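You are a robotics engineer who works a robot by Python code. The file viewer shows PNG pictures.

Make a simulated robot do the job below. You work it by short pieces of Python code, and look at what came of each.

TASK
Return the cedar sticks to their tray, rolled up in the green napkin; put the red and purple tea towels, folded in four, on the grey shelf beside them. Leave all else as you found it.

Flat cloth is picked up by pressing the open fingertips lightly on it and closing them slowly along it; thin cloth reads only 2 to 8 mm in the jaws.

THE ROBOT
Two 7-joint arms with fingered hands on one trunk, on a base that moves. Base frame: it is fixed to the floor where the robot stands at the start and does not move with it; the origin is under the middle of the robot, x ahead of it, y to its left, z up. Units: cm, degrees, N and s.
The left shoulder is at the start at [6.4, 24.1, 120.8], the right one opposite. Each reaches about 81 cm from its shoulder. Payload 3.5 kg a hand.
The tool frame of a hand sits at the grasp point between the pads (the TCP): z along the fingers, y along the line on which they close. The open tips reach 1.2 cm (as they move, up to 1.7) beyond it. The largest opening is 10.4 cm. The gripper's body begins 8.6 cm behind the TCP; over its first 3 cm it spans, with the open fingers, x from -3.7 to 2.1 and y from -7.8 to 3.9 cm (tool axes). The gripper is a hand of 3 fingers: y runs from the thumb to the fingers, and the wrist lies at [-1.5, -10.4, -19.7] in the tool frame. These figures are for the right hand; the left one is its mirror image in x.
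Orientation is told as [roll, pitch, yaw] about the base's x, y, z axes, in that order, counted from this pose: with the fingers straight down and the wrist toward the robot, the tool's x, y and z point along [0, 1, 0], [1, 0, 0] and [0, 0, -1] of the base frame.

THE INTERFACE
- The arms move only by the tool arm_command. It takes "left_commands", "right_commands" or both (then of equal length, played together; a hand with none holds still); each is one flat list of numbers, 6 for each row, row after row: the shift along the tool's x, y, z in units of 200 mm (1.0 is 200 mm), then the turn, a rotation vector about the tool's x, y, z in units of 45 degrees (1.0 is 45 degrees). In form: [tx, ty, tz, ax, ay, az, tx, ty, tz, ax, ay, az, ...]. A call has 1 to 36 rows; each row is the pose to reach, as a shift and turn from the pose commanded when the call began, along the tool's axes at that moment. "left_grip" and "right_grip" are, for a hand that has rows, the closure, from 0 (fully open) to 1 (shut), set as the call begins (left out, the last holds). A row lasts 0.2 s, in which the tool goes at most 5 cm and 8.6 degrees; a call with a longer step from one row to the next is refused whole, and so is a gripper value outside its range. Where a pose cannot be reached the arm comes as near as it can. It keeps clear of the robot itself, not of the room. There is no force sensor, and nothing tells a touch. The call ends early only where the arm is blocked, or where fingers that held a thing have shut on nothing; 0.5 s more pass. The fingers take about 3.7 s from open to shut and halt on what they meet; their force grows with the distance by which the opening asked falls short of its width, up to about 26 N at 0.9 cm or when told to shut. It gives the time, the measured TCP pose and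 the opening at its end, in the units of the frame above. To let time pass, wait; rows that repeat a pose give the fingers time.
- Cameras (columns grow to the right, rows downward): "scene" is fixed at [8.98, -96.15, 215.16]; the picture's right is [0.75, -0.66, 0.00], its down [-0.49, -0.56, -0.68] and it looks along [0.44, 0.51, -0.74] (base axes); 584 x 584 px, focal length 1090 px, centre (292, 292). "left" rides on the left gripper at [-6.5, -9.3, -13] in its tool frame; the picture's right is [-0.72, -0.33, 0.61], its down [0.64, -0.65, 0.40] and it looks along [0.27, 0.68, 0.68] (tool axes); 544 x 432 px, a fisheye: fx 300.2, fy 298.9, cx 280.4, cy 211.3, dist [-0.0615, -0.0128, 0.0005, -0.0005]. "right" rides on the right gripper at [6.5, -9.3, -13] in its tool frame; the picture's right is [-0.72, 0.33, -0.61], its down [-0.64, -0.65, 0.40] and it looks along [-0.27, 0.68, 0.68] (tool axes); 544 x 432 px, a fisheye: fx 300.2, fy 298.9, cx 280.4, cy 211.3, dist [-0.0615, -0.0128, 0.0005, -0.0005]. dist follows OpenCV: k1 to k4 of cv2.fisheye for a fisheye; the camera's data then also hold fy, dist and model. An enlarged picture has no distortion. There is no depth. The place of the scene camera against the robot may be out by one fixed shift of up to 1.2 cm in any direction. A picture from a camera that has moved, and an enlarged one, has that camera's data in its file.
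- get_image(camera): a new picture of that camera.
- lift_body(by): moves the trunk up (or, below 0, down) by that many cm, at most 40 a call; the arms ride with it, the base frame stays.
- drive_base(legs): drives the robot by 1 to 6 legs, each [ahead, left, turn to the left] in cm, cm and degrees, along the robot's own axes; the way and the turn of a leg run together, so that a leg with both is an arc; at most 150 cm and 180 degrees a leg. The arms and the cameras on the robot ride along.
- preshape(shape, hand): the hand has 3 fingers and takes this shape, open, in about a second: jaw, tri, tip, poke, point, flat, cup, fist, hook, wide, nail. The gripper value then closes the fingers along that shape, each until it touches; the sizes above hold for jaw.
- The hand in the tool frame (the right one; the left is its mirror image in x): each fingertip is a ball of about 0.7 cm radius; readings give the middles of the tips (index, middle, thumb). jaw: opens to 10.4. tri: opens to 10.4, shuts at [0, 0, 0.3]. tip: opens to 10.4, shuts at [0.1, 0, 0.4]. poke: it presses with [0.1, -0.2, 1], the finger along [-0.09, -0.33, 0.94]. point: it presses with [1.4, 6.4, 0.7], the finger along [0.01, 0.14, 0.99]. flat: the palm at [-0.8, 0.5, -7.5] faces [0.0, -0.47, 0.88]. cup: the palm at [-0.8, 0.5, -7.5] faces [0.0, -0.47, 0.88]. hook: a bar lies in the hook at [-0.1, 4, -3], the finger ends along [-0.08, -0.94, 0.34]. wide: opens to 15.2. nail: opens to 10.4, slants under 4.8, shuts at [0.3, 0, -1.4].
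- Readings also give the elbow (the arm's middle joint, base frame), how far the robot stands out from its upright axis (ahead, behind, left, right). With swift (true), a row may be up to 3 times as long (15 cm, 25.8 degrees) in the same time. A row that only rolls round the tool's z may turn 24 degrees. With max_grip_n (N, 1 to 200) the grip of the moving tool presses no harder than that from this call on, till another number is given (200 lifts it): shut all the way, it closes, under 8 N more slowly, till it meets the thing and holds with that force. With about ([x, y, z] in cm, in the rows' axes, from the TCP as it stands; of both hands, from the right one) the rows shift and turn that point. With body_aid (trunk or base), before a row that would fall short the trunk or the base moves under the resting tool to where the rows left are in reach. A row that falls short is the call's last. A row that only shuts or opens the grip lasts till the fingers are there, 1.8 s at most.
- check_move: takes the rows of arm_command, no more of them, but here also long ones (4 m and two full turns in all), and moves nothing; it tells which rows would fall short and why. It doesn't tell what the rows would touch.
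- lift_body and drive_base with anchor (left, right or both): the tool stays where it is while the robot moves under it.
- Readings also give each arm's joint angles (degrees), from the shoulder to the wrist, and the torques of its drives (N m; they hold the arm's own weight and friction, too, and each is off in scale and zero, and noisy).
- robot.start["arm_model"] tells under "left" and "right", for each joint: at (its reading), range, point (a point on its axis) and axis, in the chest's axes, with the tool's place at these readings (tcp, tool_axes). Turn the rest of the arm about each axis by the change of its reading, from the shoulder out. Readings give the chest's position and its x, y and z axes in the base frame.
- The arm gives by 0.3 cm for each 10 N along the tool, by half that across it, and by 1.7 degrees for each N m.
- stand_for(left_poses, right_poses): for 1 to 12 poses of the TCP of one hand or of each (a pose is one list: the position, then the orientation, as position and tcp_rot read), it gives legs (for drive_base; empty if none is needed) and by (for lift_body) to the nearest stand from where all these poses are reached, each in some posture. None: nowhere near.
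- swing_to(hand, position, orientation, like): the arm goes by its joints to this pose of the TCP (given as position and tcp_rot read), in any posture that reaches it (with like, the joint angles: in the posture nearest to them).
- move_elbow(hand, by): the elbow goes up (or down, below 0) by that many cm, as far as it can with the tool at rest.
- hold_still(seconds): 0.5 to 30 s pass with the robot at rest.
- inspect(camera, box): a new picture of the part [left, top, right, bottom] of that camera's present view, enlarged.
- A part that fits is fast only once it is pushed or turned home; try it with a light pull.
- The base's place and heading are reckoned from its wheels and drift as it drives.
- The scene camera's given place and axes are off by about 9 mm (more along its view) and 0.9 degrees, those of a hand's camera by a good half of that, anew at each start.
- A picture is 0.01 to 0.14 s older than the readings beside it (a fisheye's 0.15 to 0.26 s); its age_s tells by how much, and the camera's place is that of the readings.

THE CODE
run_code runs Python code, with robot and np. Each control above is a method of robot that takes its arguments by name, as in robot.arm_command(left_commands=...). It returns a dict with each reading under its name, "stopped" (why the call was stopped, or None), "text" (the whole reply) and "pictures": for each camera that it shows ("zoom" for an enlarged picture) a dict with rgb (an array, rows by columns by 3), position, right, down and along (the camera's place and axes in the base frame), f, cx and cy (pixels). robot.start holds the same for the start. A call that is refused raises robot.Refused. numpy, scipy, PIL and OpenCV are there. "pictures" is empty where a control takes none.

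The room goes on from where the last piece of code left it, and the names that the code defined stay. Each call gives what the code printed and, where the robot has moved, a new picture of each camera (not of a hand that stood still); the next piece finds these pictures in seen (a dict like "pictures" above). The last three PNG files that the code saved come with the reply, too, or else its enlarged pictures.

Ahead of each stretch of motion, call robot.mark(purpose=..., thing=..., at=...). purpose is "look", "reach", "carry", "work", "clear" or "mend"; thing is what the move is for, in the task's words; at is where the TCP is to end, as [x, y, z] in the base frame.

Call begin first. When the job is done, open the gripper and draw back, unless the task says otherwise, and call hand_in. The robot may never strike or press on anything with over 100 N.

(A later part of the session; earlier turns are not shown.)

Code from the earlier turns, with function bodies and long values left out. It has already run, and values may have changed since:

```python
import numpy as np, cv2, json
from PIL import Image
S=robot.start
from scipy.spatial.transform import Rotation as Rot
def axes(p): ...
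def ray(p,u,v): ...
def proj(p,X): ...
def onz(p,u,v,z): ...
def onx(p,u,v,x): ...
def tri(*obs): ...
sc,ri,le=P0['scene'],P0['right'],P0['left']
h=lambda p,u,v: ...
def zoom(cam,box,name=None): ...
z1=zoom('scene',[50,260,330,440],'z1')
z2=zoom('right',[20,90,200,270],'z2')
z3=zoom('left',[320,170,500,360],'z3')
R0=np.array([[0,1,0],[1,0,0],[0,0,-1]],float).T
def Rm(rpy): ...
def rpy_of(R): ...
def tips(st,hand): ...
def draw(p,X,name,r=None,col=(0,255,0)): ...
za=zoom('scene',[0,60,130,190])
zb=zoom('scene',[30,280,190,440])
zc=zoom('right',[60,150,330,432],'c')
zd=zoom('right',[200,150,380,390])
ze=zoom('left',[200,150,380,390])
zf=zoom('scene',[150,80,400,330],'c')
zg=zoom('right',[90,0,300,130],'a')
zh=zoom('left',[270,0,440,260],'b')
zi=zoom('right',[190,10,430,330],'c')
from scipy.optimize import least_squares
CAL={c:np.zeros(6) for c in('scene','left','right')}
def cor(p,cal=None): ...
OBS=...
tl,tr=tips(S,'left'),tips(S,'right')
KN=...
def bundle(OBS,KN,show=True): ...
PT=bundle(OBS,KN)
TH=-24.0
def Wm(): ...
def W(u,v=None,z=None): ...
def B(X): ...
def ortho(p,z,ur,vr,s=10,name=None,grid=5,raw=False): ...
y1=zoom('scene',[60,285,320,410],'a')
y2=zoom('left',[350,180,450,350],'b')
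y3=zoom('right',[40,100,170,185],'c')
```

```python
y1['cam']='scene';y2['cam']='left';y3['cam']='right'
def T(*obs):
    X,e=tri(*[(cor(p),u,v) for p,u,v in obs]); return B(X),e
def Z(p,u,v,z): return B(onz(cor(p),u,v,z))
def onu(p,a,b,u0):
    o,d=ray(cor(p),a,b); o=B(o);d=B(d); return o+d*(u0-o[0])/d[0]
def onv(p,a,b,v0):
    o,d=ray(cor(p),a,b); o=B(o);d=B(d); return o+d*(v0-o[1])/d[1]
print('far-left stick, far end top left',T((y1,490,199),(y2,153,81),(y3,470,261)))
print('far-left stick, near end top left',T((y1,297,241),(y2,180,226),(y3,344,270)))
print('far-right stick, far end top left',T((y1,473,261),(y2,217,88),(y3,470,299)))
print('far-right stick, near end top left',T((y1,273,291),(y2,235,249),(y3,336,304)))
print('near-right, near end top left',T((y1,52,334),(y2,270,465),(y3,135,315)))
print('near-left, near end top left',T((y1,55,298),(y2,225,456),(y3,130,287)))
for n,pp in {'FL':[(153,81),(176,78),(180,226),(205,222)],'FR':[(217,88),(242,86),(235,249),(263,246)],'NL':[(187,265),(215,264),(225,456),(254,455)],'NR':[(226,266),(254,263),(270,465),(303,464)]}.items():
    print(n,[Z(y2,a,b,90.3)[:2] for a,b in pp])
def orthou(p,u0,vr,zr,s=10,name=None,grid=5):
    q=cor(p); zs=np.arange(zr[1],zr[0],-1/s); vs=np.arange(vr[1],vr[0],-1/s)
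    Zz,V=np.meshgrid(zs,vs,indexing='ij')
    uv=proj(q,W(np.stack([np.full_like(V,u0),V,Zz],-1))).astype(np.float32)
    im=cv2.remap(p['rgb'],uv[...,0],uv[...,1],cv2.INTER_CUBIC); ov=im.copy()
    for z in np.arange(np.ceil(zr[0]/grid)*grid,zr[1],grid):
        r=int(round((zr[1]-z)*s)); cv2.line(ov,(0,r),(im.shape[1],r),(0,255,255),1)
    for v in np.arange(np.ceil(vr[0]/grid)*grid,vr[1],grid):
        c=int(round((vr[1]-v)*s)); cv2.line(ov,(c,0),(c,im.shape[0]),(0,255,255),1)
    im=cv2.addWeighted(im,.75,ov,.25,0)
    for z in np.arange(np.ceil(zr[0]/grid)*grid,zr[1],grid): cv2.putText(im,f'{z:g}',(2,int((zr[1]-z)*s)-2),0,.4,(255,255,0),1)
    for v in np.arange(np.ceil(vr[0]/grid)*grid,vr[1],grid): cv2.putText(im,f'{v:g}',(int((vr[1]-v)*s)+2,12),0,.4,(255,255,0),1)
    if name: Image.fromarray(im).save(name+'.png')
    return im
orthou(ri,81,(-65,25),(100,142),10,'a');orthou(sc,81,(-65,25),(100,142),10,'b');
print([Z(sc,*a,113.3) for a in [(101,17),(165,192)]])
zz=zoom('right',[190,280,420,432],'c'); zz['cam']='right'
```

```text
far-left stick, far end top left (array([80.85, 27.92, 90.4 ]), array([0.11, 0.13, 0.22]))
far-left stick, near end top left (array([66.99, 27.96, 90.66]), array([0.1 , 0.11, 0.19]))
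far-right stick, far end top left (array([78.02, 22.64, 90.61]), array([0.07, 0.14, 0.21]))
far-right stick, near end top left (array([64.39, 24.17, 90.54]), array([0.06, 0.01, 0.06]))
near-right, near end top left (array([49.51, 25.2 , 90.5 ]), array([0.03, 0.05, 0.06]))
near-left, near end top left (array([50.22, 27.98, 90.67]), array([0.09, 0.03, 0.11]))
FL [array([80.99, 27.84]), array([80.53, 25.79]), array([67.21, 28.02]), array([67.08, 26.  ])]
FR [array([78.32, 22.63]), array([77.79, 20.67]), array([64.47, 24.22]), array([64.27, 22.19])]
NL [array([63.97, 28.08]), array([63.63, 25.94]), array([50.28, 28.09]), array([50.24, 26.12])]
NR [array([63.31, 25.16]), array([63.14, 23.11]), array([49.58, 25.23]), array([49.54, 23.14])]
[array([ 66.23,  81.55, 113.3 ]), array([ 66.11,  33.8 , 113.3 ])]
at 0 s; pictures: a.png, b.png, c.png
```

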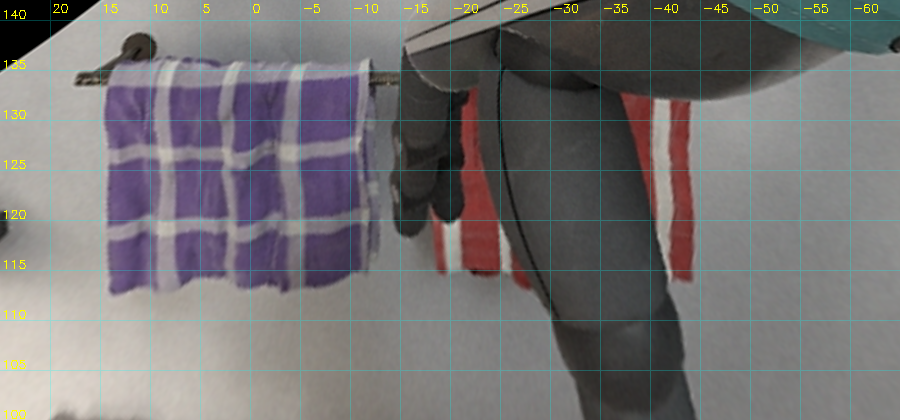

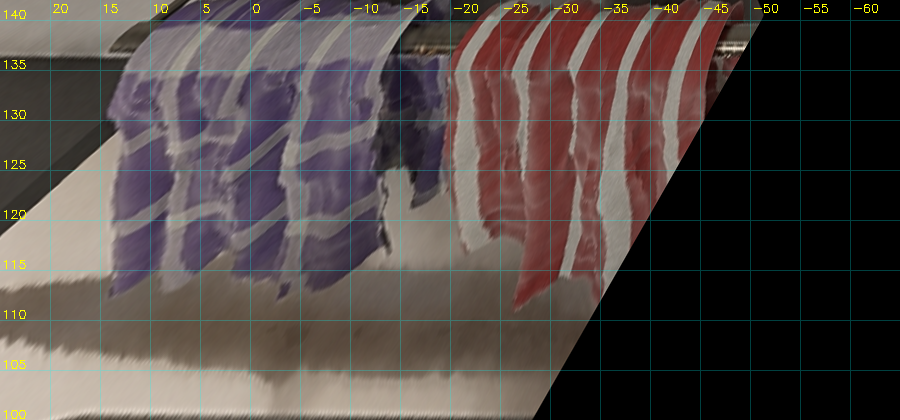

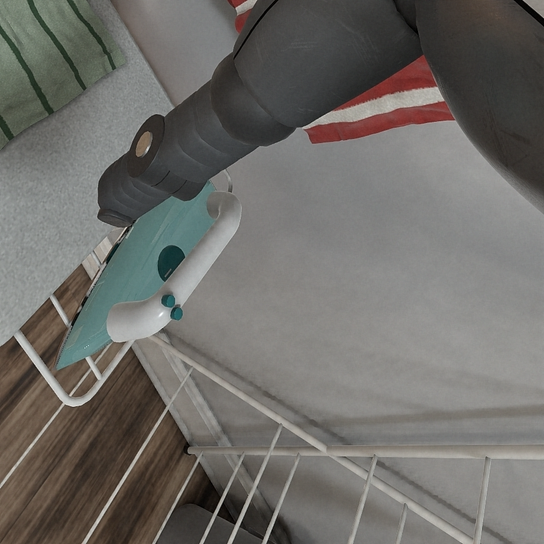

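```python
q1=zoom('scene',[360,250,480,410],'a');q1['cam']='scene'
q2=zoom('scene',[400,400,584,584],'b');q2['cam']='scene'
q3=zoom('scene',[100,350,400,584],'c');q3['cam']='scene'
print('feet',Z(zc,250,86,1),Z(zc,311,192,1), 'base front',Z(zc,213,205,10),Z(zc,160,283,10),Z(zc,170,156,10))
print('rack',Z(zc,335,351,0),Z(zc,335,351,85), Z(zc,392,455,0))
print('bench',Z(zc,28,55,0))
```

```text
feet [47.61 37.36  1.  ] [ 47.84 -24.58   1.  ] base front [21.47 -7.57 10.  ] [  4.84 -21.91  10.  ] [18.22 16.77 10.  ]
rack [ 29.82 -87.43   0.  ] [ 34.65 -49.91  85.  ] [  29.64 -135.84    0.  ]
bench [ 0.57 73.82  0.  ]
at 0 s; pictures: a.png, b.png, c.png
```

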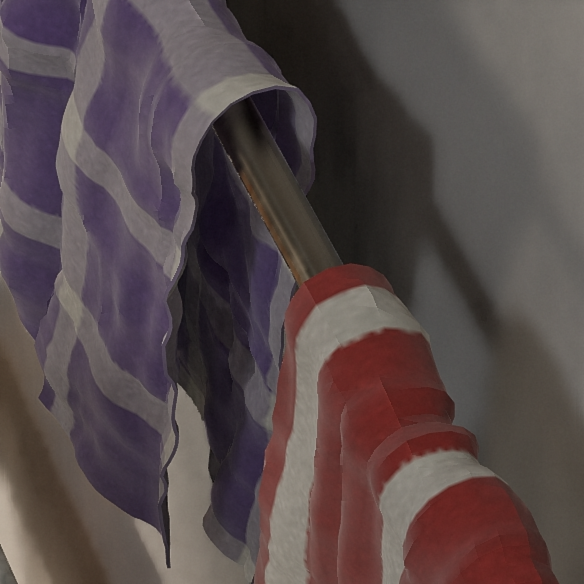

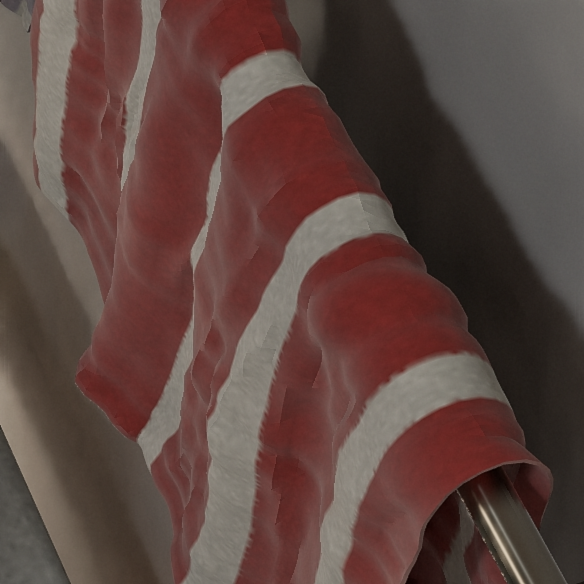

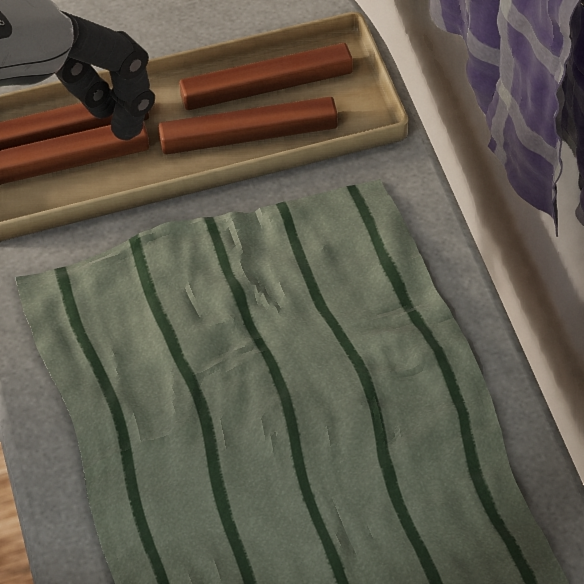

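```python
AM=S['arm_model']
def _rot(a,t):
    K=np.array([[0,-a[2],a[1]],[a[2],0,-a[0]],[-a[1],a[0],0]]); return np.eye(3)+np.sin(t)*K+(1-np.cos(t))*K@K
MD={}
for hnd in AM:
    m=AM[hnd]; ax=np.array(m['axis'],float); ax/=np.linalg.norm(ax,axis=1)[:,None]
    U_,_,V_=np.linalg.svd(np.array(m['tool_axes'],float).T)
    MD[hnd]=dict(at=np.array(m['at']),pt=np.array(m['point'],float),ax=ax,rng=np.array(m['range']),tcp=np.array(m['tcp']),R=U_@V_)
def fk(hand,q):
    m=MD[hand]; R=np.eye(3); t=np.zeros(3); P=[];A=[]
    for i in range(7):
        P.append(R@m['pt'][i]+t); A.append(R@m['ax'][i])
        Ri=_rot(m['ax'][i],np.radians(q[i]-m['at'][i])); ti=m['pt'][i]-Ri@m['pt'][i]
        t=R@ti+t; R=R@Ri
    return R@m['tcp']+t,R@m['R'],np.array(P),np.array(A)
def chest_of(st): return np.array(st['chest position'],float),np.array(st['chest axes'],float).T
def ik(hand,p,R,q0,ch,it=60,center=0.0):
    cp,cR=ch; p=(np.asarray(p)-cp)@cR; R=cR.T@R; m=MD[hand]; q=np.array(q0,float); lo,hi=m['rng'].T
    for k in range(it):
        x,Rx,P,A=fk(hand,q); e=np.r_[p-x,20*Rot.from_matrix(R@Rx.T).as_rotvec()]
        if np.linalg.norm(e)<.02 and (center==0 or k>it-10): break
        J=np.vstack([np.cross(A,x-P).T,20*A.T])
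        Ji=J.T@np.linalg.inv(J@J.T+1.0*np.eye(6)); dq=Ji@e
        if center and k<it-10:
            g=-((q-(lo+hi)/2)/((hi-lo)/2))**5; dq+=center*(np.eye(7)-Ji@J)@g
        dq=np.degrees(dq); dq*=min(1,20/max(1e-9,abs(dq).max())); q=np.clip(q+dq,lo,hi)
    x,Rx,P,A=fk(hand,q); e=np.r_[p-x,20*Rot.from_matrix(R@Rx.T).as_rotvec()]
    return q,np.linalg.norm(e),P@cR.T+cp
def marg(hand,q): r=MD[hand]['rng']; return np.minimum(q-r[:,0],r[:,1]-q).min()
rng=np.random.default_rng(0)
def ikall(hand,p,R,ch,n=25):
    out=[];r=MD[hand]['rng']
    for _ in range(n):
        q,e,P=ik(hand,p,R,rng.uniform(r[:,0],r[:,1]),ch,80,.3)
        if e<.2 and not any(abs(q-o[0]).max()<20 for o in out): out.append((q,marg(hand,q),B(P[3])))
    return sorted(out,key=lambda o:-o[1])
# board-frame orientation: yaw about z, then lean (deg) about board v (fingers forward >0), and about board u
def RB(yaw=0,fwd=0,side=0):
    return Wm()@Rot.from_euler('x',side,degrees=True).as_matrix()@Rot.from_euler('y',-fwd,degrees=True).as_matrix()@Rot.from_euler('z',yaw,degrees=True).as_matrix()@R0
def chest_at(u,v,z=121.05,head=0,pitch=7.1):
    Rz=Wm()@Rot.from_euler('z',head,degrees=True).as_matrix()
    return W(u,v,0)+Rz@[4.3,0,z],Rz@Rot.from_euler('y',pitch,degrees=True).as_matrix()
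print(ik('right',S['right_position'],Rm(S['right_tcp_rot']),S['right_joint angles'],chest_of(S))[:2])
ch=chest_at(18,5)
for nm,hand,p,R in [('near pair','right',(57,25.6,90),RB(90,0)),('far pair','right',(72.7,24.7,90),RB(90,10)),('stack','right',(65.5,0,90),RB(90,0)),
   ('tailR far','right',(75,-24,89),RB(90,10)),('tailL near','left',(56,-24,89),RB(-90,0)),('tailR near','right',(56,-24,89),RB(90,0)),('tailL far','left',(75,-24,89),RB(-90,10)),('flapL near','left',(56,13,89),RB(-90,0)),('flapL far','left',(75,13,89),RB(-90,10))]:
    print(nm)
    for o in ikall(hand,W(p),R,ch,14)[:4]: print('   ',o[0].round(0),round(o[1]),o[2].round(0))
```

```text
(array([ 160.37,   57.52,  -89.35,   77.79,  -80.35,  115.  , -157.43]), np.float64(0.01939274852399366))
near pair
    [ 72.  -8. -81.  75.  69. -59. -12.] 15 [ 51. -12. 109.]
far pair
stack
    [ 70.  30. -73.  90.  90. -63. -39.] 52 [ 49. -32. 109.]
    [ 71.  31. -73.  90. -90.  63. 141.] 31 [ 49. -32. 109.]
tailR far
    [ 76.  46. -76.  63. -66.  66.  92.] 49 [ 46. -39. 113.]
    [ 65.  43. -54.  63.  99. -75. -86.] 40 [ 45. -38. 110.]
    [ 98.  -9. 120.  63. 104.  90.  30.] 14 [ 54. -17. 120.]
tailL near
tailR near
    [ 34.  68. -37. 109. 102. -71. -65.] 35 [ 32. -46. 110.]
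    [ 63.  74. -73. 109. -69.  60. 111.] 35 [ 34. -47. 115.]
    [-56. 114.  31. 109. 138. -40. -86.] 10 [ 38. -46. 125.]
    [114. -14. 134. 109.  87.  84.   3.] 9 [ 53. -14. 127.]
tailL far
flapL near
    [ 64.  44. -74. 116.  81. -59. -27.] 28 [ 44.  48. 109.]
    [  59.   43.  -68.  116. -101.   63.  153.] 19 [ 44.  48. 107.]
flapL far
    [ 75.  27. -76.  71. -85.  57. 121.] 50 [ 51.  40. 111.]
    [ 64.  22. -53.  71.  78. -70. -60.] 45 [ 49.  38. 106.]
at 0 s; pictures: none, as the robot has not moved
```

```python
Q0={'right':np.array([65,25,-65,85,80,-62,-35.]),'left':np.array([65,25,-65,85,80,-62,-35.])}
poses=[('near','right',(57,25.6,90),RB(90,0)),('far','right',(72.7,24.7,90),RB(90,8)),('stack','right',(65.5,0,92),RB(90,0)),('tray','right',(66,25,92),RB(90,0,-20)),
 ('flapL','left',(56,11,89),RB(-90,0)),('flapR','right',(74.5,11,89),RB(90,8)),('tailL','left',(56,-21,89),RB(-90,0)),('tailR','right',(74.5,-21,89),RB(90,8))]
print([p[0] for p in poses])
for hd in (-10,0,10):
  for v in (2,6,10):
    ch=chest_at(21.5,v,121,hd); row=[]
    for nm,hand,p,R in poses:
        q,e,P=ik(hand,W(p),R,Q0[hand],ch,60,.3); row.append(f'{marg(hand,q):3.0f}/{q[3]:3.0f}' if e<.1 else f'  x{e:4.1f}')
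    print(hd,v,row)
print(RB(90,0,-20)[:,2]@Wm())
r=robot.stand_for(right_poses=[list(W(p))+list(rpy_of(R)) for nm,hand,p,R in poses if hand=='right'],left_poses=[list(W(p))+list(rpy_of(R)) for nm,hand,p,R in poses if hand=='left']); print(r['text'])
```

```text
['near', 'far', 'stack', 'tray', 'flapL', 'flapR', 'tailL', 'tailR']
-10 2 ['  x 3.3', '  x86.0', ' 37/ 87', '  x18.7', ' 11/133', '  8/ 42', ' 23/ 90', ' 41/ 66']
-10 6 ['  6/ 73', '  x16.4', ' 43/ 90', '  x22.7', ' 13/131', ' 16/ 52', ' 16/ 79', ' 38/ 62']
-10 10 [' 14/ 83', '  x 1.4', ' 45/ 91', '  x10.1', ' 15/129', ' 23/ 59', '  7/ 67', ' 35/ 57']
0 2 [' 10/ 75', '  x 4.0', ' 45/ 99', '  x18.7', ' 20/124', ' 26/ 64', ' 11/ 78', ' 44/ 81']
0 6 [' 18/ 85', '  9/ 47', ' 42/102', '  x 3.8', ' 22/122', ' 33/ 71', '  3/ 66', ' 42/ 77']
0 10 [' 25/ 94', ' 18/ 60', ' 40/104', '  8/ 56', ' 25/119', ' 40/ 76', '  x 7.5', ' 39/ 73']
10 2 [' 22/ 87', ' 18/ 56', ' 33/111', '  4/ 44', ' 30/114', ' 42/ 80', '  x 1.2', ' 49/ 92']
10 6 [' 30/ 97', ' 27/ 68', ' 31/113', ' 15/ 61', ' 32/112', ' 49/ 86', '  x10.6', ' 47/ 89']
10 10 [' 37/105', ' 34/ 77', ' 30/114', ' 24/ 73', ' 35/109', ' 54/ 90', '  x19.1', ' 44/ 84']
[ 0.   -0.34 -0.94]
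legs: [[22.5, -7.5, 0.0], [0.0, 0.0, -15.0]]
by: -10.0
at 0 s; pictures: scene
```

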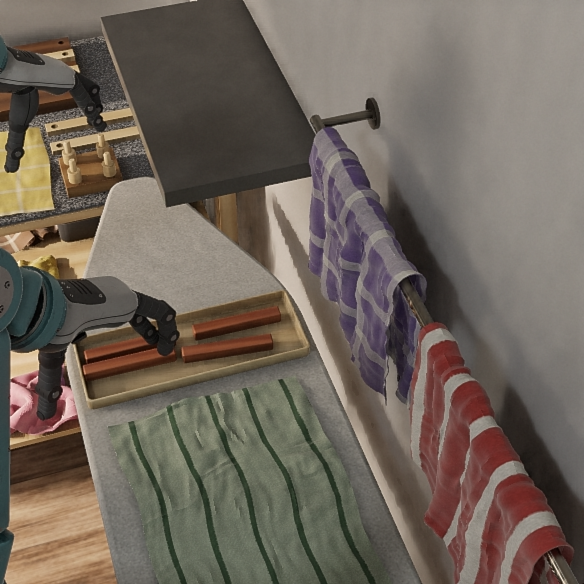

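```python
from scipy.spatial.transform import Slerp
ST=dict(S); CMD={}; LOG=[]
def upd(r):
    for k,v in r.items():
        if k not in('pictures',): ST[k]=v
    LOG.append({k:v for k,v in r.items() if k not in('pictures','text')})
def sync(*hands):
    for hnd in hands or('left','right'): CMD[hnd]=(np.array(ST[hnd+'_position'],float),Rm(ST[hnd+'_tcp_rot']))
sync()
def rep(hands=('left','right')):
    print('t',ST['time'],'stopped',ST['stopped'],'base',ST['robot x, y, heading'])
    for hnd in hands:
        p=np.array(ST[hnd+'_position']);R=Rm(ST[hnd+'_tcp_rot'])
        print(hnd,'B',B(p),'err',B(p-CMD[hnd][0]),'rerr',np.degrees(Rot.from_matrix(CMD[hnd][1].T@R).as_rotvec()).round(1),'w',ST[hnd+'_gripper_width'],'q',np.round(ST[hnd+'_joint angles']),'elb',B(ST[hnd+'_elbow']).round(0))
        print('   tips',B(tips(ST,hnd)).round(2).tolist(),'tq',ST[hnd+'_joint torques'])
def curve(hand,wps,n=200,blend=0.35):
    # wps: [(posB,R)], rounded polyline; returns dense positions (world), rotations and waypoint parameter
    P=[CMD[hand][0]]+[W(w[0]) for w in wps]; Rs=[CMD[hand][1]]
    for w in wps: Rs.append(Rs[-1] if w[1] is None else w[1])
    P=np.array(P); m=len(P)-1; t=np.linspace(0,m,n*m+1)
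    X=np.stack([np.interp(t,np.arange(m+1),P[:,i]) for i in range(3)],1)
    for k in range(1,m):
        b=blend; sel=(t>k-b)&(t<k+b); s=((t[sel]-(k-b))/(2*b))[:,None]
        a=P[k]+(P[k-1]-P[k])*b; c=P[k]+(P[k+1]-P[k])*b
        X[sel]=(1-s)**2*a+2*s*(1-s)*P[k]+s**2*c
    return X,Slerp(np.arange(m+1),Rot.from_matrix(Rs))(t)
def plan(left=None,right=None,v=3.5,w=7.0,blend=.35,ease=True,nmin=1):
    C={hnd:curve(hnd,wp,blend=blend) for hnd,wp in(('left',left),('right',right)) if wp}
    N=max(len(c[0]) for c in C.values())
    for hnd,(X,Rr) in list(C.items()):
        if len(X)!=N: i=np.round(np.linspace(0,len(X)-1,N)).astype(int); C[hnd]=(X[i],Rr[i])
    cost=np.zeros(N-1)+1e-6
    for X,Rr in C.values():
        cost=np.maximum(cost,np.maximum(np.linalg.norm(np.diff(X,axis=0),axis=1)/v,np.degrees((Rr[:-1].inv()*Rr[1:]).magnitude())/w))
    s=np.r_[0,np.cumsum(cost)]; L=s[-1]
    n=max(nmin,int(np.ceil(L+(1.3 if ease and L>1.5 else 0))))
    st=np.ones(n)
    if ease and n>=3: st[0]=.5; st[-1]=.4; st[-2]=min(st[-2],.8)
    ss=np.cumsum(st)/st.sum()*L; idx=np.clip(np.searchsorted(s,ss-1e-9),0,N-1); idx[-1]=N-1
    return {hnd:[(X[i],Rr[int(i)].as_matrix()) for i in idx] for hnd,(X,Rr) in C.items()}
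def rows(hand,poses):
    p0,R0_=CMD[hand]; o=[]
    for p,R in poses: o+=list((p-p0)@R0_/20)+list(np.degrees(Rot.from_matrix(R0_.T@R).as_rotvec())/45)
    return [float(x) for x in o]
def gr(wd): return float(np.clip(1-wd/10.4,0,1))
PICS=[]
def keep(r):
    d={}
    for c,p in r.get('pictures',{}).items():
        if c in CAL: p['cam']=c; d[c]=p
    if d: PICS.append((dict(ST),d))
    return d
def run(pl,lg=None,rg=None,**kw):
    n=len(next(iter(pl.values())))
    for a in range(0,n,36):
        args={hnd+'_commands':rows(hnd,ps[a:a+36]) for hnd,ps in pl.items()}
        if lg is not None: args['left_grip']=gr(lg)
        if rg is not None: args['right_grip']=gr(rg)
        r=robot.arm_command(**args,**kw); upd(r); keep(r)
        for hnd,ps in pl.items(): CMD[hnd]=ps[a:a+36][-1]
        if r['stopped']: print('STOPPED',r['text']); return False
    return True
def chk(pl):
    k=int(np.ceil(len(next(iter(pl.values())))/36))
    sub=lambda ps:(ps[::-1][::k])[::-1]
    print(robot.check_move(**{hnd+'_commands':rows(hnd,sub(ps)) for hnd,ps in pl.items()})['text'])
def hold(hands,n): return {hnd:[CMD[hnd]]*n for hnd in hands}
def mark(purpose,thing,at): robot.mark(purpose=purpose,thing=thing,at=[float(x) for x in W(at)])
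def base_T(x,y,hd): return np.array([x,y,0.]),Rot.from_euler('z',hd,degrees=True).as_matrix()
def leg_to(u,v,head):
    x,y,hd=ST['robot x, y, heading']; p,R=base_T(x,y,hd); d=(W(u,v,0)-p)@R
    return [float(d[0]),float(d[1]),float(TH+head-hd)]
STAND=(21.5,5.5,5)
ps,Rs_=base_T(*W(STAND[0],STAND[1],0)[:2],TH+STAND[2]); pn,Rn=base_T(*ST['robot x, y, heading'])
def pre(p,R): return pn+Rn@Rs_.T@(W(p)-ps),Rn@Rs_.T@R
tR=pre((56.5,25.6,102),RB(90,0)); tL=pre((49,46,108),RB(-75,0))
for hnd,t in(('right',tR),('left',tL)):
    q,e,P=ik(hnd,*t,Q0[hnd],chest_of(ST),60,.3); print(hnd,t[0],rpy_of(t[1]),q,e,P[3])
    q0=np.array(ST[hnd+'_joint angles']); cp,cR=chest_of(ST)
    for s in np.linspace(0,1,7): print('   ',B(cR@fk(hnd,q0+(q-q0)*s)[0]+cp))
print(leg_to(*STAND))
ch=chest_at(*STAND[:2],121,STAND[2])
for nm,hand,p,R in poses+[('tailL70','left',(56,-21,89),RB(-70,0)),('tailL80','left',(56,-20,89),RB(-80,0))]:
    q,e,P=ik(hand,W(p),R,Q0[hand],ch,60,.3); print(nm,q.round(0),round(e,2),B(P[3]).round(0))
pl=plan(left=[(B(tL[0]),tL[1])]); chk(pl)
```

```text
right [ 36.89  16.5  102.  ] [ 0.   0.  84.8] [ 89.93   0.9  -81.09  95.86  77.55 -62.89  10.07] 3.0035822372663473e-05 [ 36.47 -21.69 117.47]
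    [ 50.03 -20.91 142.06]
    [ 46.02   1.01 142.77]
    [ 38.5   15.86 147.17]
    [ 39.98  25.49 150.41]
    [ 46.71  34.12 140.6 ]
    [ 43.39  37.65 118.89]
    [ 26.99  30.07 102.  ]
left [ 31.27  37.49 108.  ] [  0.    0.  -80.2] [ 74.32 100.89 -56.62 117.63 131.41 -79.83 -62.35] 3.439527021680551e-05 [  3.97  54.12 123.56]
    [ 51.79  19.64 136.53]
    [ 52.08  28.6  132.82]
    [ 49.11  37.66 127.36]
    [ 42.79  45.09 121.05]
    [ 33.82  49.49 115.14]
    [ 23.5   50.1  110.65]
    [ 13.31  46.97 108.  ]
[21.679911540105916, -3.2946808675193195, -18.8]
near [ 70.  -0. -82.  90.  62. -60.   1.] 0.0 [ 57. -13. 107.]
far [ 75.  -6. -76.  57.  74. -55. -32.] 0.0 [ 57. -10. 110.]
stack [ 65.  42. -66. 108.  85. -65. -29.] 0.0 [ 53. -34. 109.]
tray [ 85. -18. -84.  49.  80. -73. -20.] 0.0 [ 56.  -4. 115.]
flapL [ 61.  35. -73. 117.  75. -63. -21.] 0.0 [ 46.  47. 106.]
flapR [ 68.  17. -68.  78.  75. -60. -37.] 0.0 [ 57. -22. 107.]
tailL [ 71. -23. -86.  61.  69. -55. -12.] 2.95 [ 51.  18. 109.]
tailR [ 54.  56. -48.  84.  99. -71. -74.] 0.0 [ 47. -40. 109.]
tailL70 [ 68. -23. -87.  70.  48. -59.  20.] 1.54 [ 50.  18. 108.]
tailL80 [ 69. -22. -86.  69.  57. -57.   6.] 0.0 [ 51.  18. 108.]
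every row is in reach
left fingertips at the last pose, as now bent (base frame): [[31.7, 31.7, 107.7], [33.4, 31.9, 107.6], [30.3, 43.3, 107.8]]
at 0 s; pictures: scene
```

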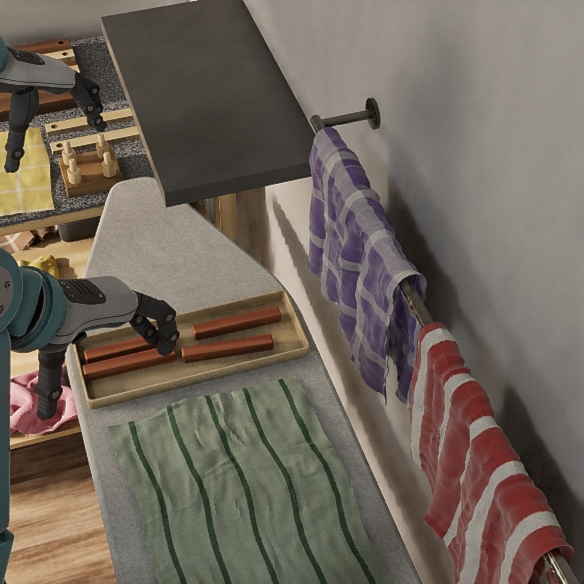

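```python
tL=pre((52,44,108),RB(-75,0))
mark('reach','cedar sticks',(56.5,25.6,102))
pl=plan(left=[(B(tL[0]),tL[1])],v=4.2,w=7.8); run(pl)
rep(['left'])
r=robot.swing_to(hand='right',position=[float(x) for x in tR[0]],orientation=[float(x) for x in rpy_of(tR[1])],like=[85,0,-81,96,75,-62,8]); upd(r); sync('right'); rep(['right'])
```

```text
t 3.5 stopped None base [0.21, -0.35, -0.2]
left B [ 16.79  46.04 107.98] err [-0.01 -0.   -0.02] rerr [-0.  -0.1 -0.2] w 10.37 q [ 77.  93. -57. 116. 127. -80. -56.] elb [-15.  53. 122.]
   tips [[19.48, 40.91, 107.72], [21.01, 41.76, 107.57], [13.52, 50.93, 107.78]] tq [3.43, 3.51, 7.1, -0.25, 0.05, 0.12, 0.16]
t 8.2 stopped None base [0.21, -0.35, -0.2]
right B [ 26.99  30.02 102.03] err [0. 0. 0.] rerr [0. 0. 0.] w 10.37 q [ 87.   0. -78.  96.  75. -66.  10.] elb [ 42.  -5. 116.]
   tips [[24.62, 35.32, 101.71], [26.12, 36.0, 101.69], [28.79, 24.44, 101.76]] tq [14.66, -1.62, 6.28, 0.23, 0.06, 0.6, 0.11]
at 8 s; pictures: scene, right, left
```

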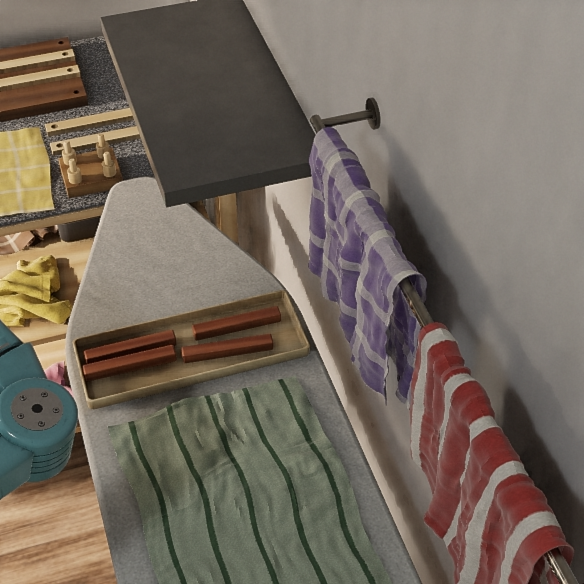

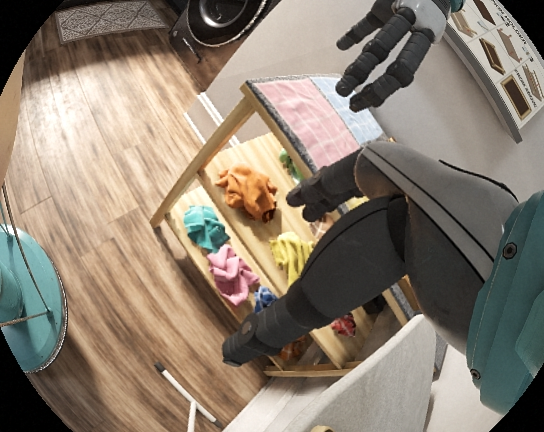

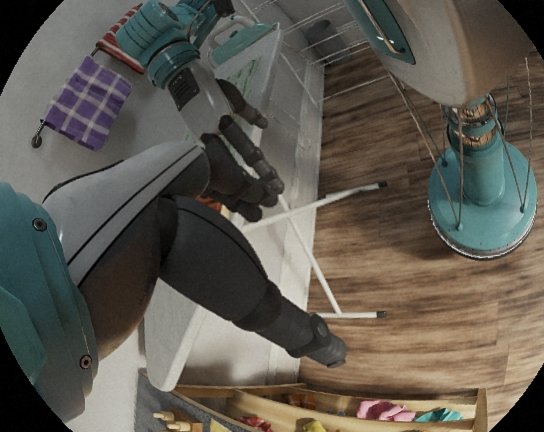

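```python
def snap(*cams):
    d={}
    for c in cams or('scene','left','right'):
        r=robot.get_image(camera=c); p=r['pictures'][c]; p['cam']=c; d[c]=p
    PICS.append((dict(ST),d)); return d
V1=snap()
r=robot.drive_base(legs=[leg_to(*STAND)]); upd(r); sync(); rep(); print(ST['chest position'],ST['chest axes'])
V2=snap()
```

```text
t 10.2 stopped None base [20.59, -6.8, -19.2]
left B [ 52.1   40.24 107.97] err [0. 0. 0.] rerr [0. 0. 0.] w 10.37 q [ 77.  93. -57. 116. 127. -80. -56.] elb [ 24.  57. 122.]
   tips [[52.94, 34.51, 107.71], [54.66, 34.8, 107.56], [50.64, 45.94, 107.77]] tq [3.06, 3.89, 6.89, 0.02, 0.15, 0.11, 0.16]
right B [ 56.52  21.82 101.99] err [0. 0. 0.] rerr [0. 0. 0.] w 10.37 q [ 87.   0. -78.  96.  75. -66.  10.] elb [ 59. -16. 116.]
   tips [[55.99, 27.6, 101.67], [57.63, 27.75, 101.65], [56.41, 15.96, 101.72]] tq [14.66, -0.91, 6.24, 0.56, 0.05, 0.66, 0.09]
[24.51, -8.11, 120.96] [[0.9383, -0.3226, -0.125], [0.3252, 0.9457, 0.0003], [0.1181, -0.0409, 0.9922]]
at 10 s; pictures: scene, right, left
```

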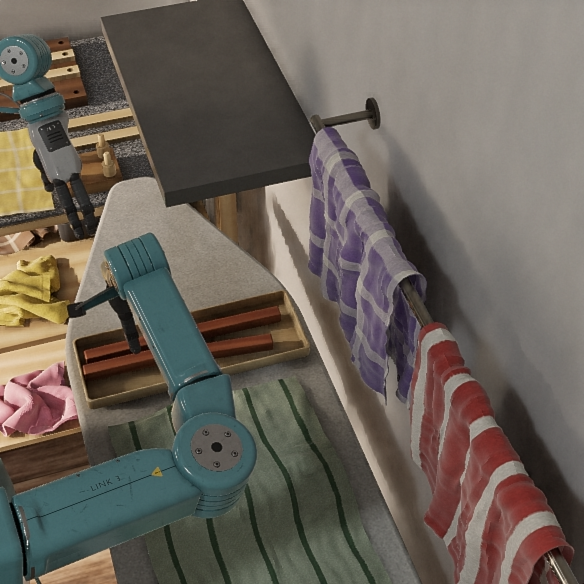

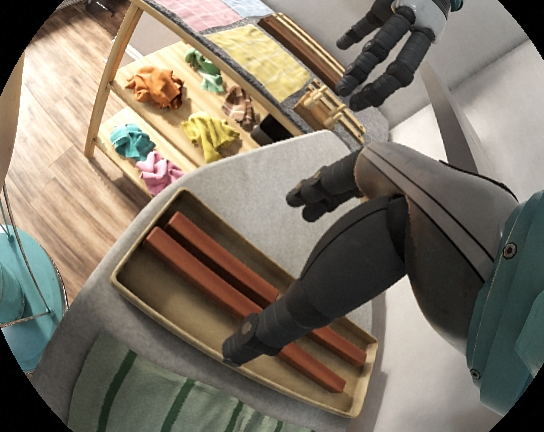

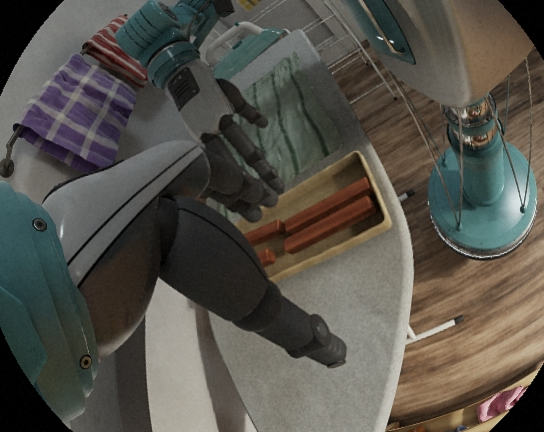

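```python
def zoom(cam,box,name=None):
    r=robot.inspect(camera=cam,box=box); p=r['pictures']['zoom']; p['cam']=cam
    if name: Image.fromarray(p['rgb']).save(name+'.png')
    return p
w1=zoom('right',[70,170,290,390],'a')
w2=zoom('right',[200,280,400,432],'b')
w3=zoom('left',[230,130,410,310],'c')
```

```text
at 10 s; pictures: a.png, b.png, c.png
```

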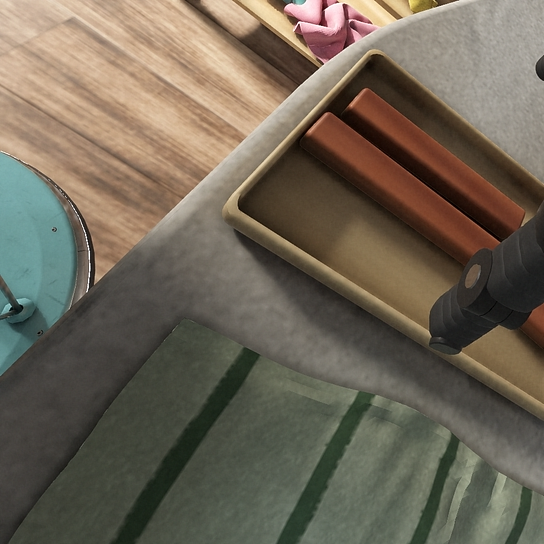

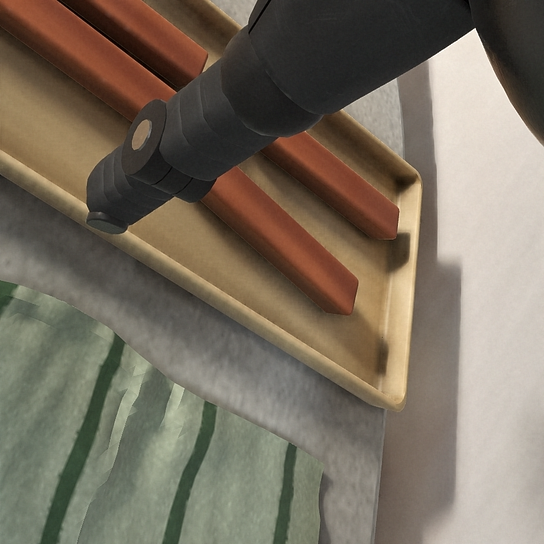

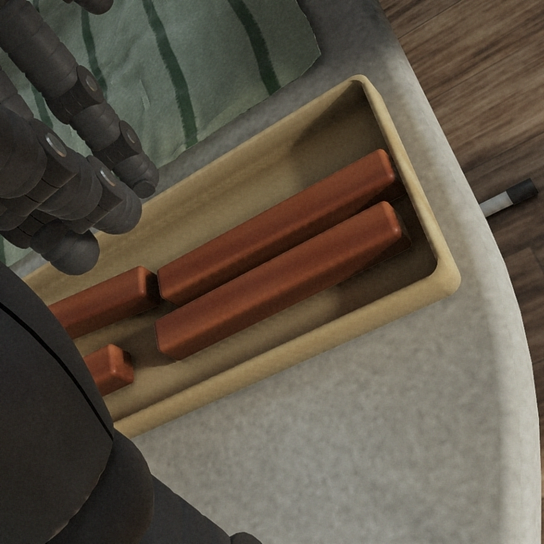

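```python
EP={0:np.zeros(3),1:np.zeros(3)}; CUR=1
for p in (ri,z2,zc,zd,zg,zi,le,z3,ze,zh,y2,y3,zz,V1['left'],V1['right']): p['ep']=0
for p in (w1,w2,w3,V2['left'],V2['right']): p['ep']=1
def epX(e,X):
    R=_rot(np.array([0,0,1.]),np.radians(e[2])); c=np.array([60,0,0.]); return (X-c)@R.T+c+[e[0],e[1],0],R
def cor(p,cal=None,ep=None):
    c=(cal or CAL)[p['cam']]; A=axes(p)
    th=np.linalg.norm(c[:3]); A2=(_rot(c[:3]/th,np.radians(th)) if th>1e-12 else np.eye(3))@A
    pos=np.array(p['position'])+c[3:]@A
    if p['cam']!='scene' and 'ep' in p:
        pos,R=epX((ep or EP)[p['ep']],pos); A2=A2@R.T
    q=dict(p); q['right'],q['down'],q['along']=A2; q['position']=pos
    return q
KN=[k+(0,) for k in KN]
OBS['nap_nl']+=[(w1,183,319),(w3,322,52)]
OBS['s1']+=[(w1,252,350),(w3,273,92)]
OBS['s2']+=[(w1,367,393),(w3,192,146)]
OBS['s3']+=[(w1,455,437),(w2,119,337)]
OBS['s4']+=[(w1,528,488),(w2,211,403)]
OBS['s5']+=[(w2,292,444)]
OBS['nap_fl']+=[(w2,323,463)]
for k in('tray_fl','tray_fr','tray_nr','tray_nl'): OBS.pop(k)
OBS['NR_nl']=[(y1,52,334),(y2,270,465),(y3,135,315),(w1,329,112),(w3,394,178)]
OBS['NL_nl']=[(y1,55,298),(y2,225,456),(y3,130,287),(w1,366,88),(w3,400,232)]
OBS['NR_nr']=[(y2,303,464),(w1,304,134),(w3,383,149)]
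OBS['NL_nr']=[(y2,254,455),(w1,347,108),(w3,386,201)]
OBS['FL_fl']=[(y1,490,199),(y2,153,81),(y3,470,261),(w2,399,208)]
OBS['FR_fl']=[(y1,473,261),(y2,217,88),(y3,470,299),(w2,358,281)]
def bundle(OBS,KN,show=True):
    names=list(OBS); X0=np.array([tri(*[(cor(p),u,v) for p,u,v in OBS[n]])[0] for n in names]); es=[e for e in EP if e!=CUR]; ne=3*len(es)
    def unpack(x):
        ep={e:x[18+3*i:21+3*i] for i,e in enumerate(es)}; ep[CUR]=np.zeros(3)
        return {'scene':x[:6],'left':x[6:12],'right':x[12:18]},ep,x[18+ne:].reshape(-1,3)
    def res(x):
        cal,ep,X=unpack(x); r=[]; cache={}
        def cc(p):
            if id(p) not in cache: cache[id(p)]=cor(p,cal,ep)
            return cache[id(p)]
        r+=list(cal['scene']/np.array([.9,.9,.9,1.2,1.2,1.5]))
        for c in('left','right'): r+=list(cal[c]/np.array([.5,.5,.5,.3,.3,.5]))
        for e in es: r+=list(ep[e]/np.array([.7,.7,.5]))
        for n,Xi in zip(names,X):
            for p,u,v in OBS[n]: r+=list((proj(cc(p),Xi)-[u,v])/1.5)
        for p,u,v,Xk,e in KN: r+=list((proj(cc(p),epX(ep[e],Xk)[0])-[u,v])/4)
        return np.array(r)
    s=least_squares(res,np.r_[CAL['scene'],CAL['left'],CAL['right'],np.ravel([EP[e] for e in es]),X0.ravel()],loss='soft_l1',max_nfev=40)
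    cal,ep,X=unpack(s.x); CAL.update(cal); EP.update(ep)
    if show:
        print(CAL,EP)
        for n,Xi in zip(names,X): print(n,B(Xi),[round(float(np.linalg.norm(proj(cor(p),Xi)-[u,v])),1) for p,u,v in OBS[n]])
        for p,u,v,Xk,e in KN: print(np.round(proj(cor(p),epX(EP[e],Xk)[0])-[u,v],1),end=' ')
    return dict(zip(names,X))
PT=bundle(OBS,KN)
```

```text
{'scene': array([-0.89, -0.46, -0.93, -0.2 , -1.17, -1.11]), 'left': array([ 0.83, -0.01, -0.22, -0.29, -0.28, -0.49]), 'right': array([ 0.19,  0.72,  0.03,  0.14, -0.2 , -0.47])} {0: array([-0.05, -0.19, -0.18]), 1: array([0., 0., 0.])}
nap_nl [50.56 14.06 88.68] [0.1, 0.8, 1.4, 1.6, 1.1]
s1 [54.   14.22 88.18] [0.1, 1.0, 0.5, 1.3, 1.6]
s2 [59.89 14.9  88.66] [0.2, 1.1, 2.4, 0.2, 0.9]
s3 [65.8  15.15 88.31] [0.6, 1.4, 0.9, 0.8, 0.7]
s4 [71.5  14.71 88.38] [0.6, 1.2, 0.7, 0.1, 0.3]
s5 [77.17 14.87 88.06] [0.4, 1.4, 0.3, 0.4]
nap_fl [79.76 14.78 87.68] [1.4, 1.5, 1.6, 1.5]
sh_nr_top [ 66.04  33.79 112.81] [0.0, 0.2, 0.2]
sh_nr_bot [ 66.01  33.69 110.07] [0.3, 1.0, 0.7]
sh_fr_top [ 90.53  33.59 112.81] [0.5, 0.4]
sh_fr_bot [ 91.08  34.12 109.4 ] [0.5, 0.5]
rail_end [ 83.43  18.63 132.83] [0.7, 0.5, 0.9]
p_bl [ 81.03  13.62 112.08] [1.3, 1.5, 1.2]
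p_x1 [ 79.3    2.49 127.4 ] [0.1, 0.0]
p_x2 [ 80.7    1.78 119.25] [1.0, 0.5]
p_x3 [ 80.72   8.42 119.33] [1.4, 0.7]
p_x4 [ 79.7    8.59 127.37] [0.9, 0.4]
NR_nl [49.29 25.17 90.11] [0.8, 0.3, 0.9, 1.5, 0.2]
NL_nl [49.98 27.99 90.18] [1.8, 0.3, 0.8, 1.4, 0.9]
NR_nr [49.22 23.25 90.01] [2.5, 1.8, 0.6]
NL_nr [49.98 26.08 90.1 ] [0.9, 0.2, 0.8]
FL_fl [80.86 27.8  89.81] [0.7, 0.4, 2.2, 0.3]
FR_fl [77.98 22.48 89.99] [0.2, 0.8, 2.1, 0.7]
[-1.5  1.3] [ 3.4 -2.8] [-1.8  1.4] [4.9 3.9] [-4.6 -5.5] [-2.9 -4. ] [-0.9 -5.3] [3.1 7.8] [2.7 3.5] [ 1.3 -4.5] [0.9 2. ] [1.7 0.2] [ 0.  -4.6]
at 10 s; pictures: none, as the robot has not moved
```

```python
mark('reach','cedar sticks',(56.5,25.6,90.25))
pl=plan(right=[((56.5,25.6,96),RB(90,0)),((56.5,25.6,90.25),None)],v=1.9); print(len(pl['right']))
run(pl,rg=6.1); rep(['right']); print(ST['right_fingertips'])
```

```text
8
t 12.2 stopped None base [20.63, -6.82, -19.2]
right B [56.49 25.61 90.36] err [-0.01  0.01  0.11] rerr [-0.1 -0.1 -0.1] w 6.1 q [ 77.  -6. -89.  83.  67. -54.   4.] elb [ 57. -13. 111.]
   tips [[55.91, 29.35, 89.99], [57.58, 29.19, 90.0], [56.57, 21.84, 90.01]] tq [12.42, -2.0, 4.55, 1.26, -0.09, 0.61, 0.13]
[[0.57, 3.74, 0.38], [-1.1, 3.58, 0.37], [-0.08, -3.77, 0.34]]
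at 12 s; pictures: scene, right
```

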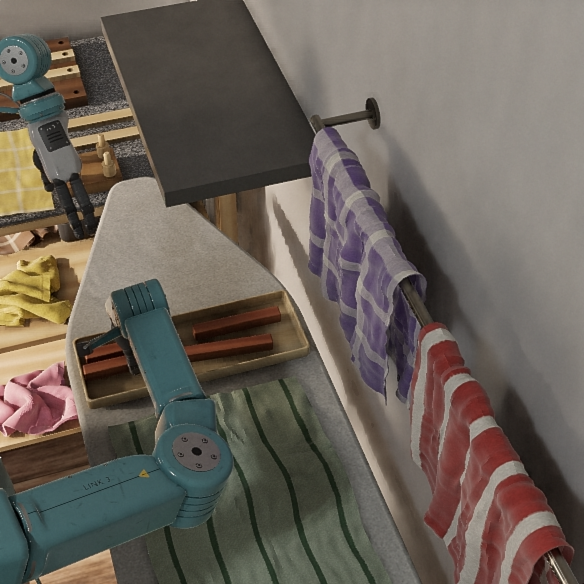

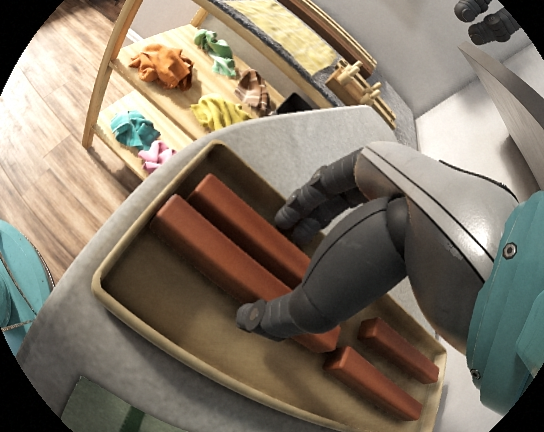

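```python
def zoom(cam,box,name=None):
    r=robot.inspect(camera=cam,box=box); p=r['pictures']['zoom']; p['cam']=cam; p['ep']=CUR
    if name: Image.fromarray(p['rgb']).save(name+'.png')
    return p
def keep(r):
    d={}
    for c,p in r.get('pictures',{}).items():
        if c in CAL: p['cam']=c; p['ep']=CUR; d[c]=p
    if d: PICS.append((dict(ST),d))
    return d
def snap(*cams):
    d={}
    for c in cams or('scene','left','right'):
        r=robot.get_image(camera=c); p=r['pictures'][c]; p['cam']=c; p['ep']=CUR; d[c]=p
    PICS.append((dict(ST),d)); return d
x1=zoom('right',[130,150,340,360]); draw(cor(x1),np.r_[[PT[k] for k in('NR_nl','NL_nl','NR_nr','NL_nr')],tips(ST,'right')],'a')
x2=zoom('right',[50,250,230,432]); draw(cor(x2),[PT[k] for k in('nap_nl','s1')],'b')
x3=zoom('right',[290,280,460,432]); draw(cor(x3),[PT[k] for k in('FL_fl','FR_fl')],'c')
```

```text
at 12 s; pictures: a.png, b.png, c.png
```

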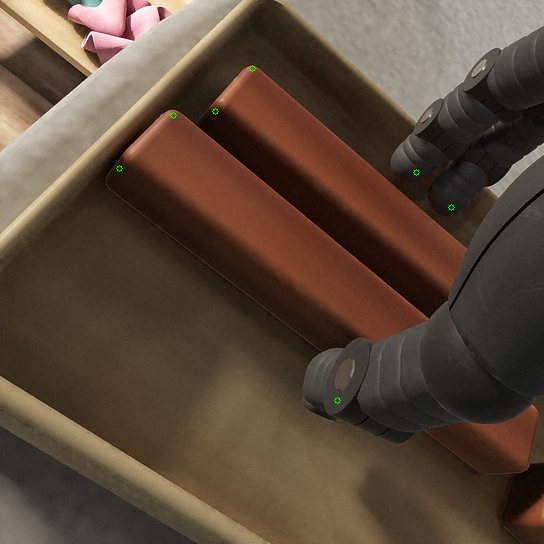

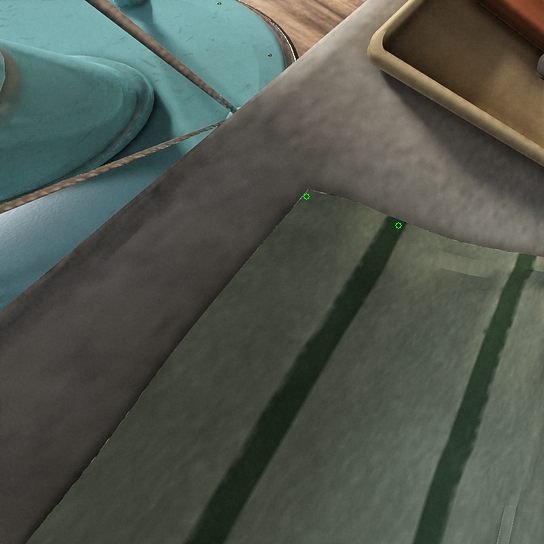

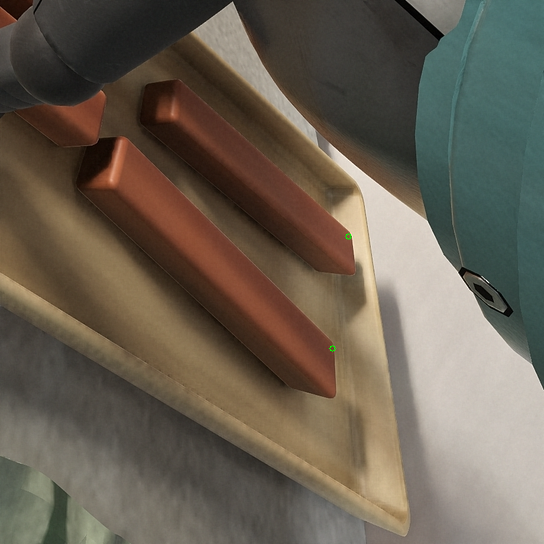

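```python
OBS['nap_nl']+=[(x2,308,190)]; OBS['s1']+=[(x2,398,219)]; OBS['s2']+=[(x2,526,255)]
OBS['NR_nl']+=[(x1,173,110)]; OBS['NL_nl']+=[(x1,252,66)]; OBS['NR_nr']+=[(x1,124,158)]; OBS['NL_nr']+=[(x1,219,101)]
OBS['FL_fl']+=[(x3,351,232)]; OBS['FR_fl']+=[(x3,334,343)]
tt=tips(ST,'right'); KN+=[(x1,413,164,tt[0],1),(x1,451,196,tt[1],1)]
PT=bundle(OBS,KN)
print()
print('bottom corners',Z(x1,107,186,88.2),Z(x3,77,187,88.2),Z(x3,139,123,88.2))
print('FR near top',Z(x3,112,140,90.1),Z(x3,110,186,90.1),'FL near top',Z(x3,174,81,90.1),Z(x3,172,119,90.1))
```

```text
{'scene': array([-0.96, -0.57, -0.8 , -0.45, -0.95, -1.28]), 'left': array([ 0.73,  0.08, -0.12, -0.28, -0.24, -0.48]), 'right': array([-0.12,  0.52, -0.01,  0.08,  0.11, -0.6 ])} {0: array([-0.18, -0.28, -0.23]), 1: array([0., 0., 0.])}
nap_nl [50.62 13.97 88.66] [0.2, 0.8, 1.3, 3.8, 1.4, 0.4]
s1 [54.05 14.12 88.14] [0.2, 1.2, 0.3, 0.5, 2.2, 1.9]
s2 [59.95 14.79 88.61] [0.7, 1.1, 2.8, 1.3, 0.8, 2.4]
s3 [65.85 15.02 88.39] [0.6, 1.5, 1.2, 0.8, 0.7]
s4 [71.54 14.58 88.43] [0.5, 1.5, 0.9, 0.0, 0.5]
s5 [77.22 14.76 88.1 ] [0.7, 1.8, 0.4, 0.7]
nap_fl [79.82 14.68 87.71] [1.0, 1.9, 1.5, 1.1]
sh_nr_top [ 66.01  33.68 112.87] [0.2, 0.5, 0.3]
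sh_nr_bot [ 65.99  33.58 110.13] [0.2, 1.0, 0.7]
sh_fr_top [ 90.41  33.4  113.07] [0.9, 0.8]
sh_fr_bot [ 90.96  33.93 109.68] [0.9, 0.9]
rail_end [ 83.36  18.52 132.94] [0.6, 1.0, 1.3]
p_bl [ 81.02  13.51 112.16] [1.3, 1.9, 1.1]
p_x1 [ 79.37   2.36 127.38] [0.2, 0.1]
p_x2 [ 80.78   1.65 119.22] [1.3, 0.6]
p_x3 [ 80.75   8.31 119.35] [1.8, 0.8]
p_x4 [ 79.72   8.48 127.39] [1.2, 0.6]
NR_nl [49.33 25.07 90.09] [0.9, 0.2, 0.9, 2.6, 0.2, 0.4]
NL_nl [50.04 27.89 90.11] [2.0, 0.8, 1.1, 2.0, 1.1, 0.4]
NR_nr [49.27 23.21 90.08] [3.6, 1.2, 0.5, 0.9]
NL_nr [50.01 26.06 90.22] [2.0, 3.0, 0.9, 1.2]
FL_fl [80.86 27.68 89.99] [1.4, 0.6, 1.6, 1.1, 1.6]
FR_fl [78.04 22.42 90.05] [0.4, 0.6, 1.6, 2.3, 1.0]
[-0.5  2.2] [ 4.  -3.3] [-2.4  1.6] [4.4 4. ] [-5.5 -6.7] [-1.2 -2.2] [ 1.  -3.3] [2.4 2.6] [ 1.8 -1.6] [  2.5 -16.3] [1.7 1.8] [ 2.4 -0.1] [ 0.4 -4.4] [2.1 1.1] [-0.8  4.5] 
bottom corners [49.35 23.38 88.2 ] [64.29 22.27 88.2 ] [67.01 26.14 88.2 ]
FR near top [63.69 23.59 90.1 ] [63.97 22.16 90.1 ] FL near top [66.65 27.63 90.1 ] [66.75 26.01 90.1 ]
at 12 s; pictures: none, as the robot has not moved
```

```python
pl=plan(right=[((56.5,25.5,89.55),None)],v=1); pl['right']+= [pl['right'][-1]]*5
run(pl,rg=0,max_grip_n=10); rep(['right']); print(ST['right_fingertips'])
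x1=zoom('right',[130,150,380,400],'a')
```

```text
t 13.9 stopped None base [20.64, -6.82, -19.2]
right B [56.54 25.49 89.59] err [ 0.04 -0.01  0.04] rerr [ 0.1 -0.  -0.1] w 3.55 q [ 76.  -6. -89.  82.  67. -53.   4.] elb [ 57. -13. 110.]
   tips [[55.93, 27.73, 89.26], [57.65, 27.76, 89.23], [56.54, 22.78, 89.25]] tq [13.7, -2.74, 5.78, 1.61, 0.12, 0.54, 0.13]
[[0.61, 2.24, 0.33], [-1.11, 2.27, 0.36], [0.0, -2.71, 0.34]]
at 14 s; pictures: scene, right, a.png
```

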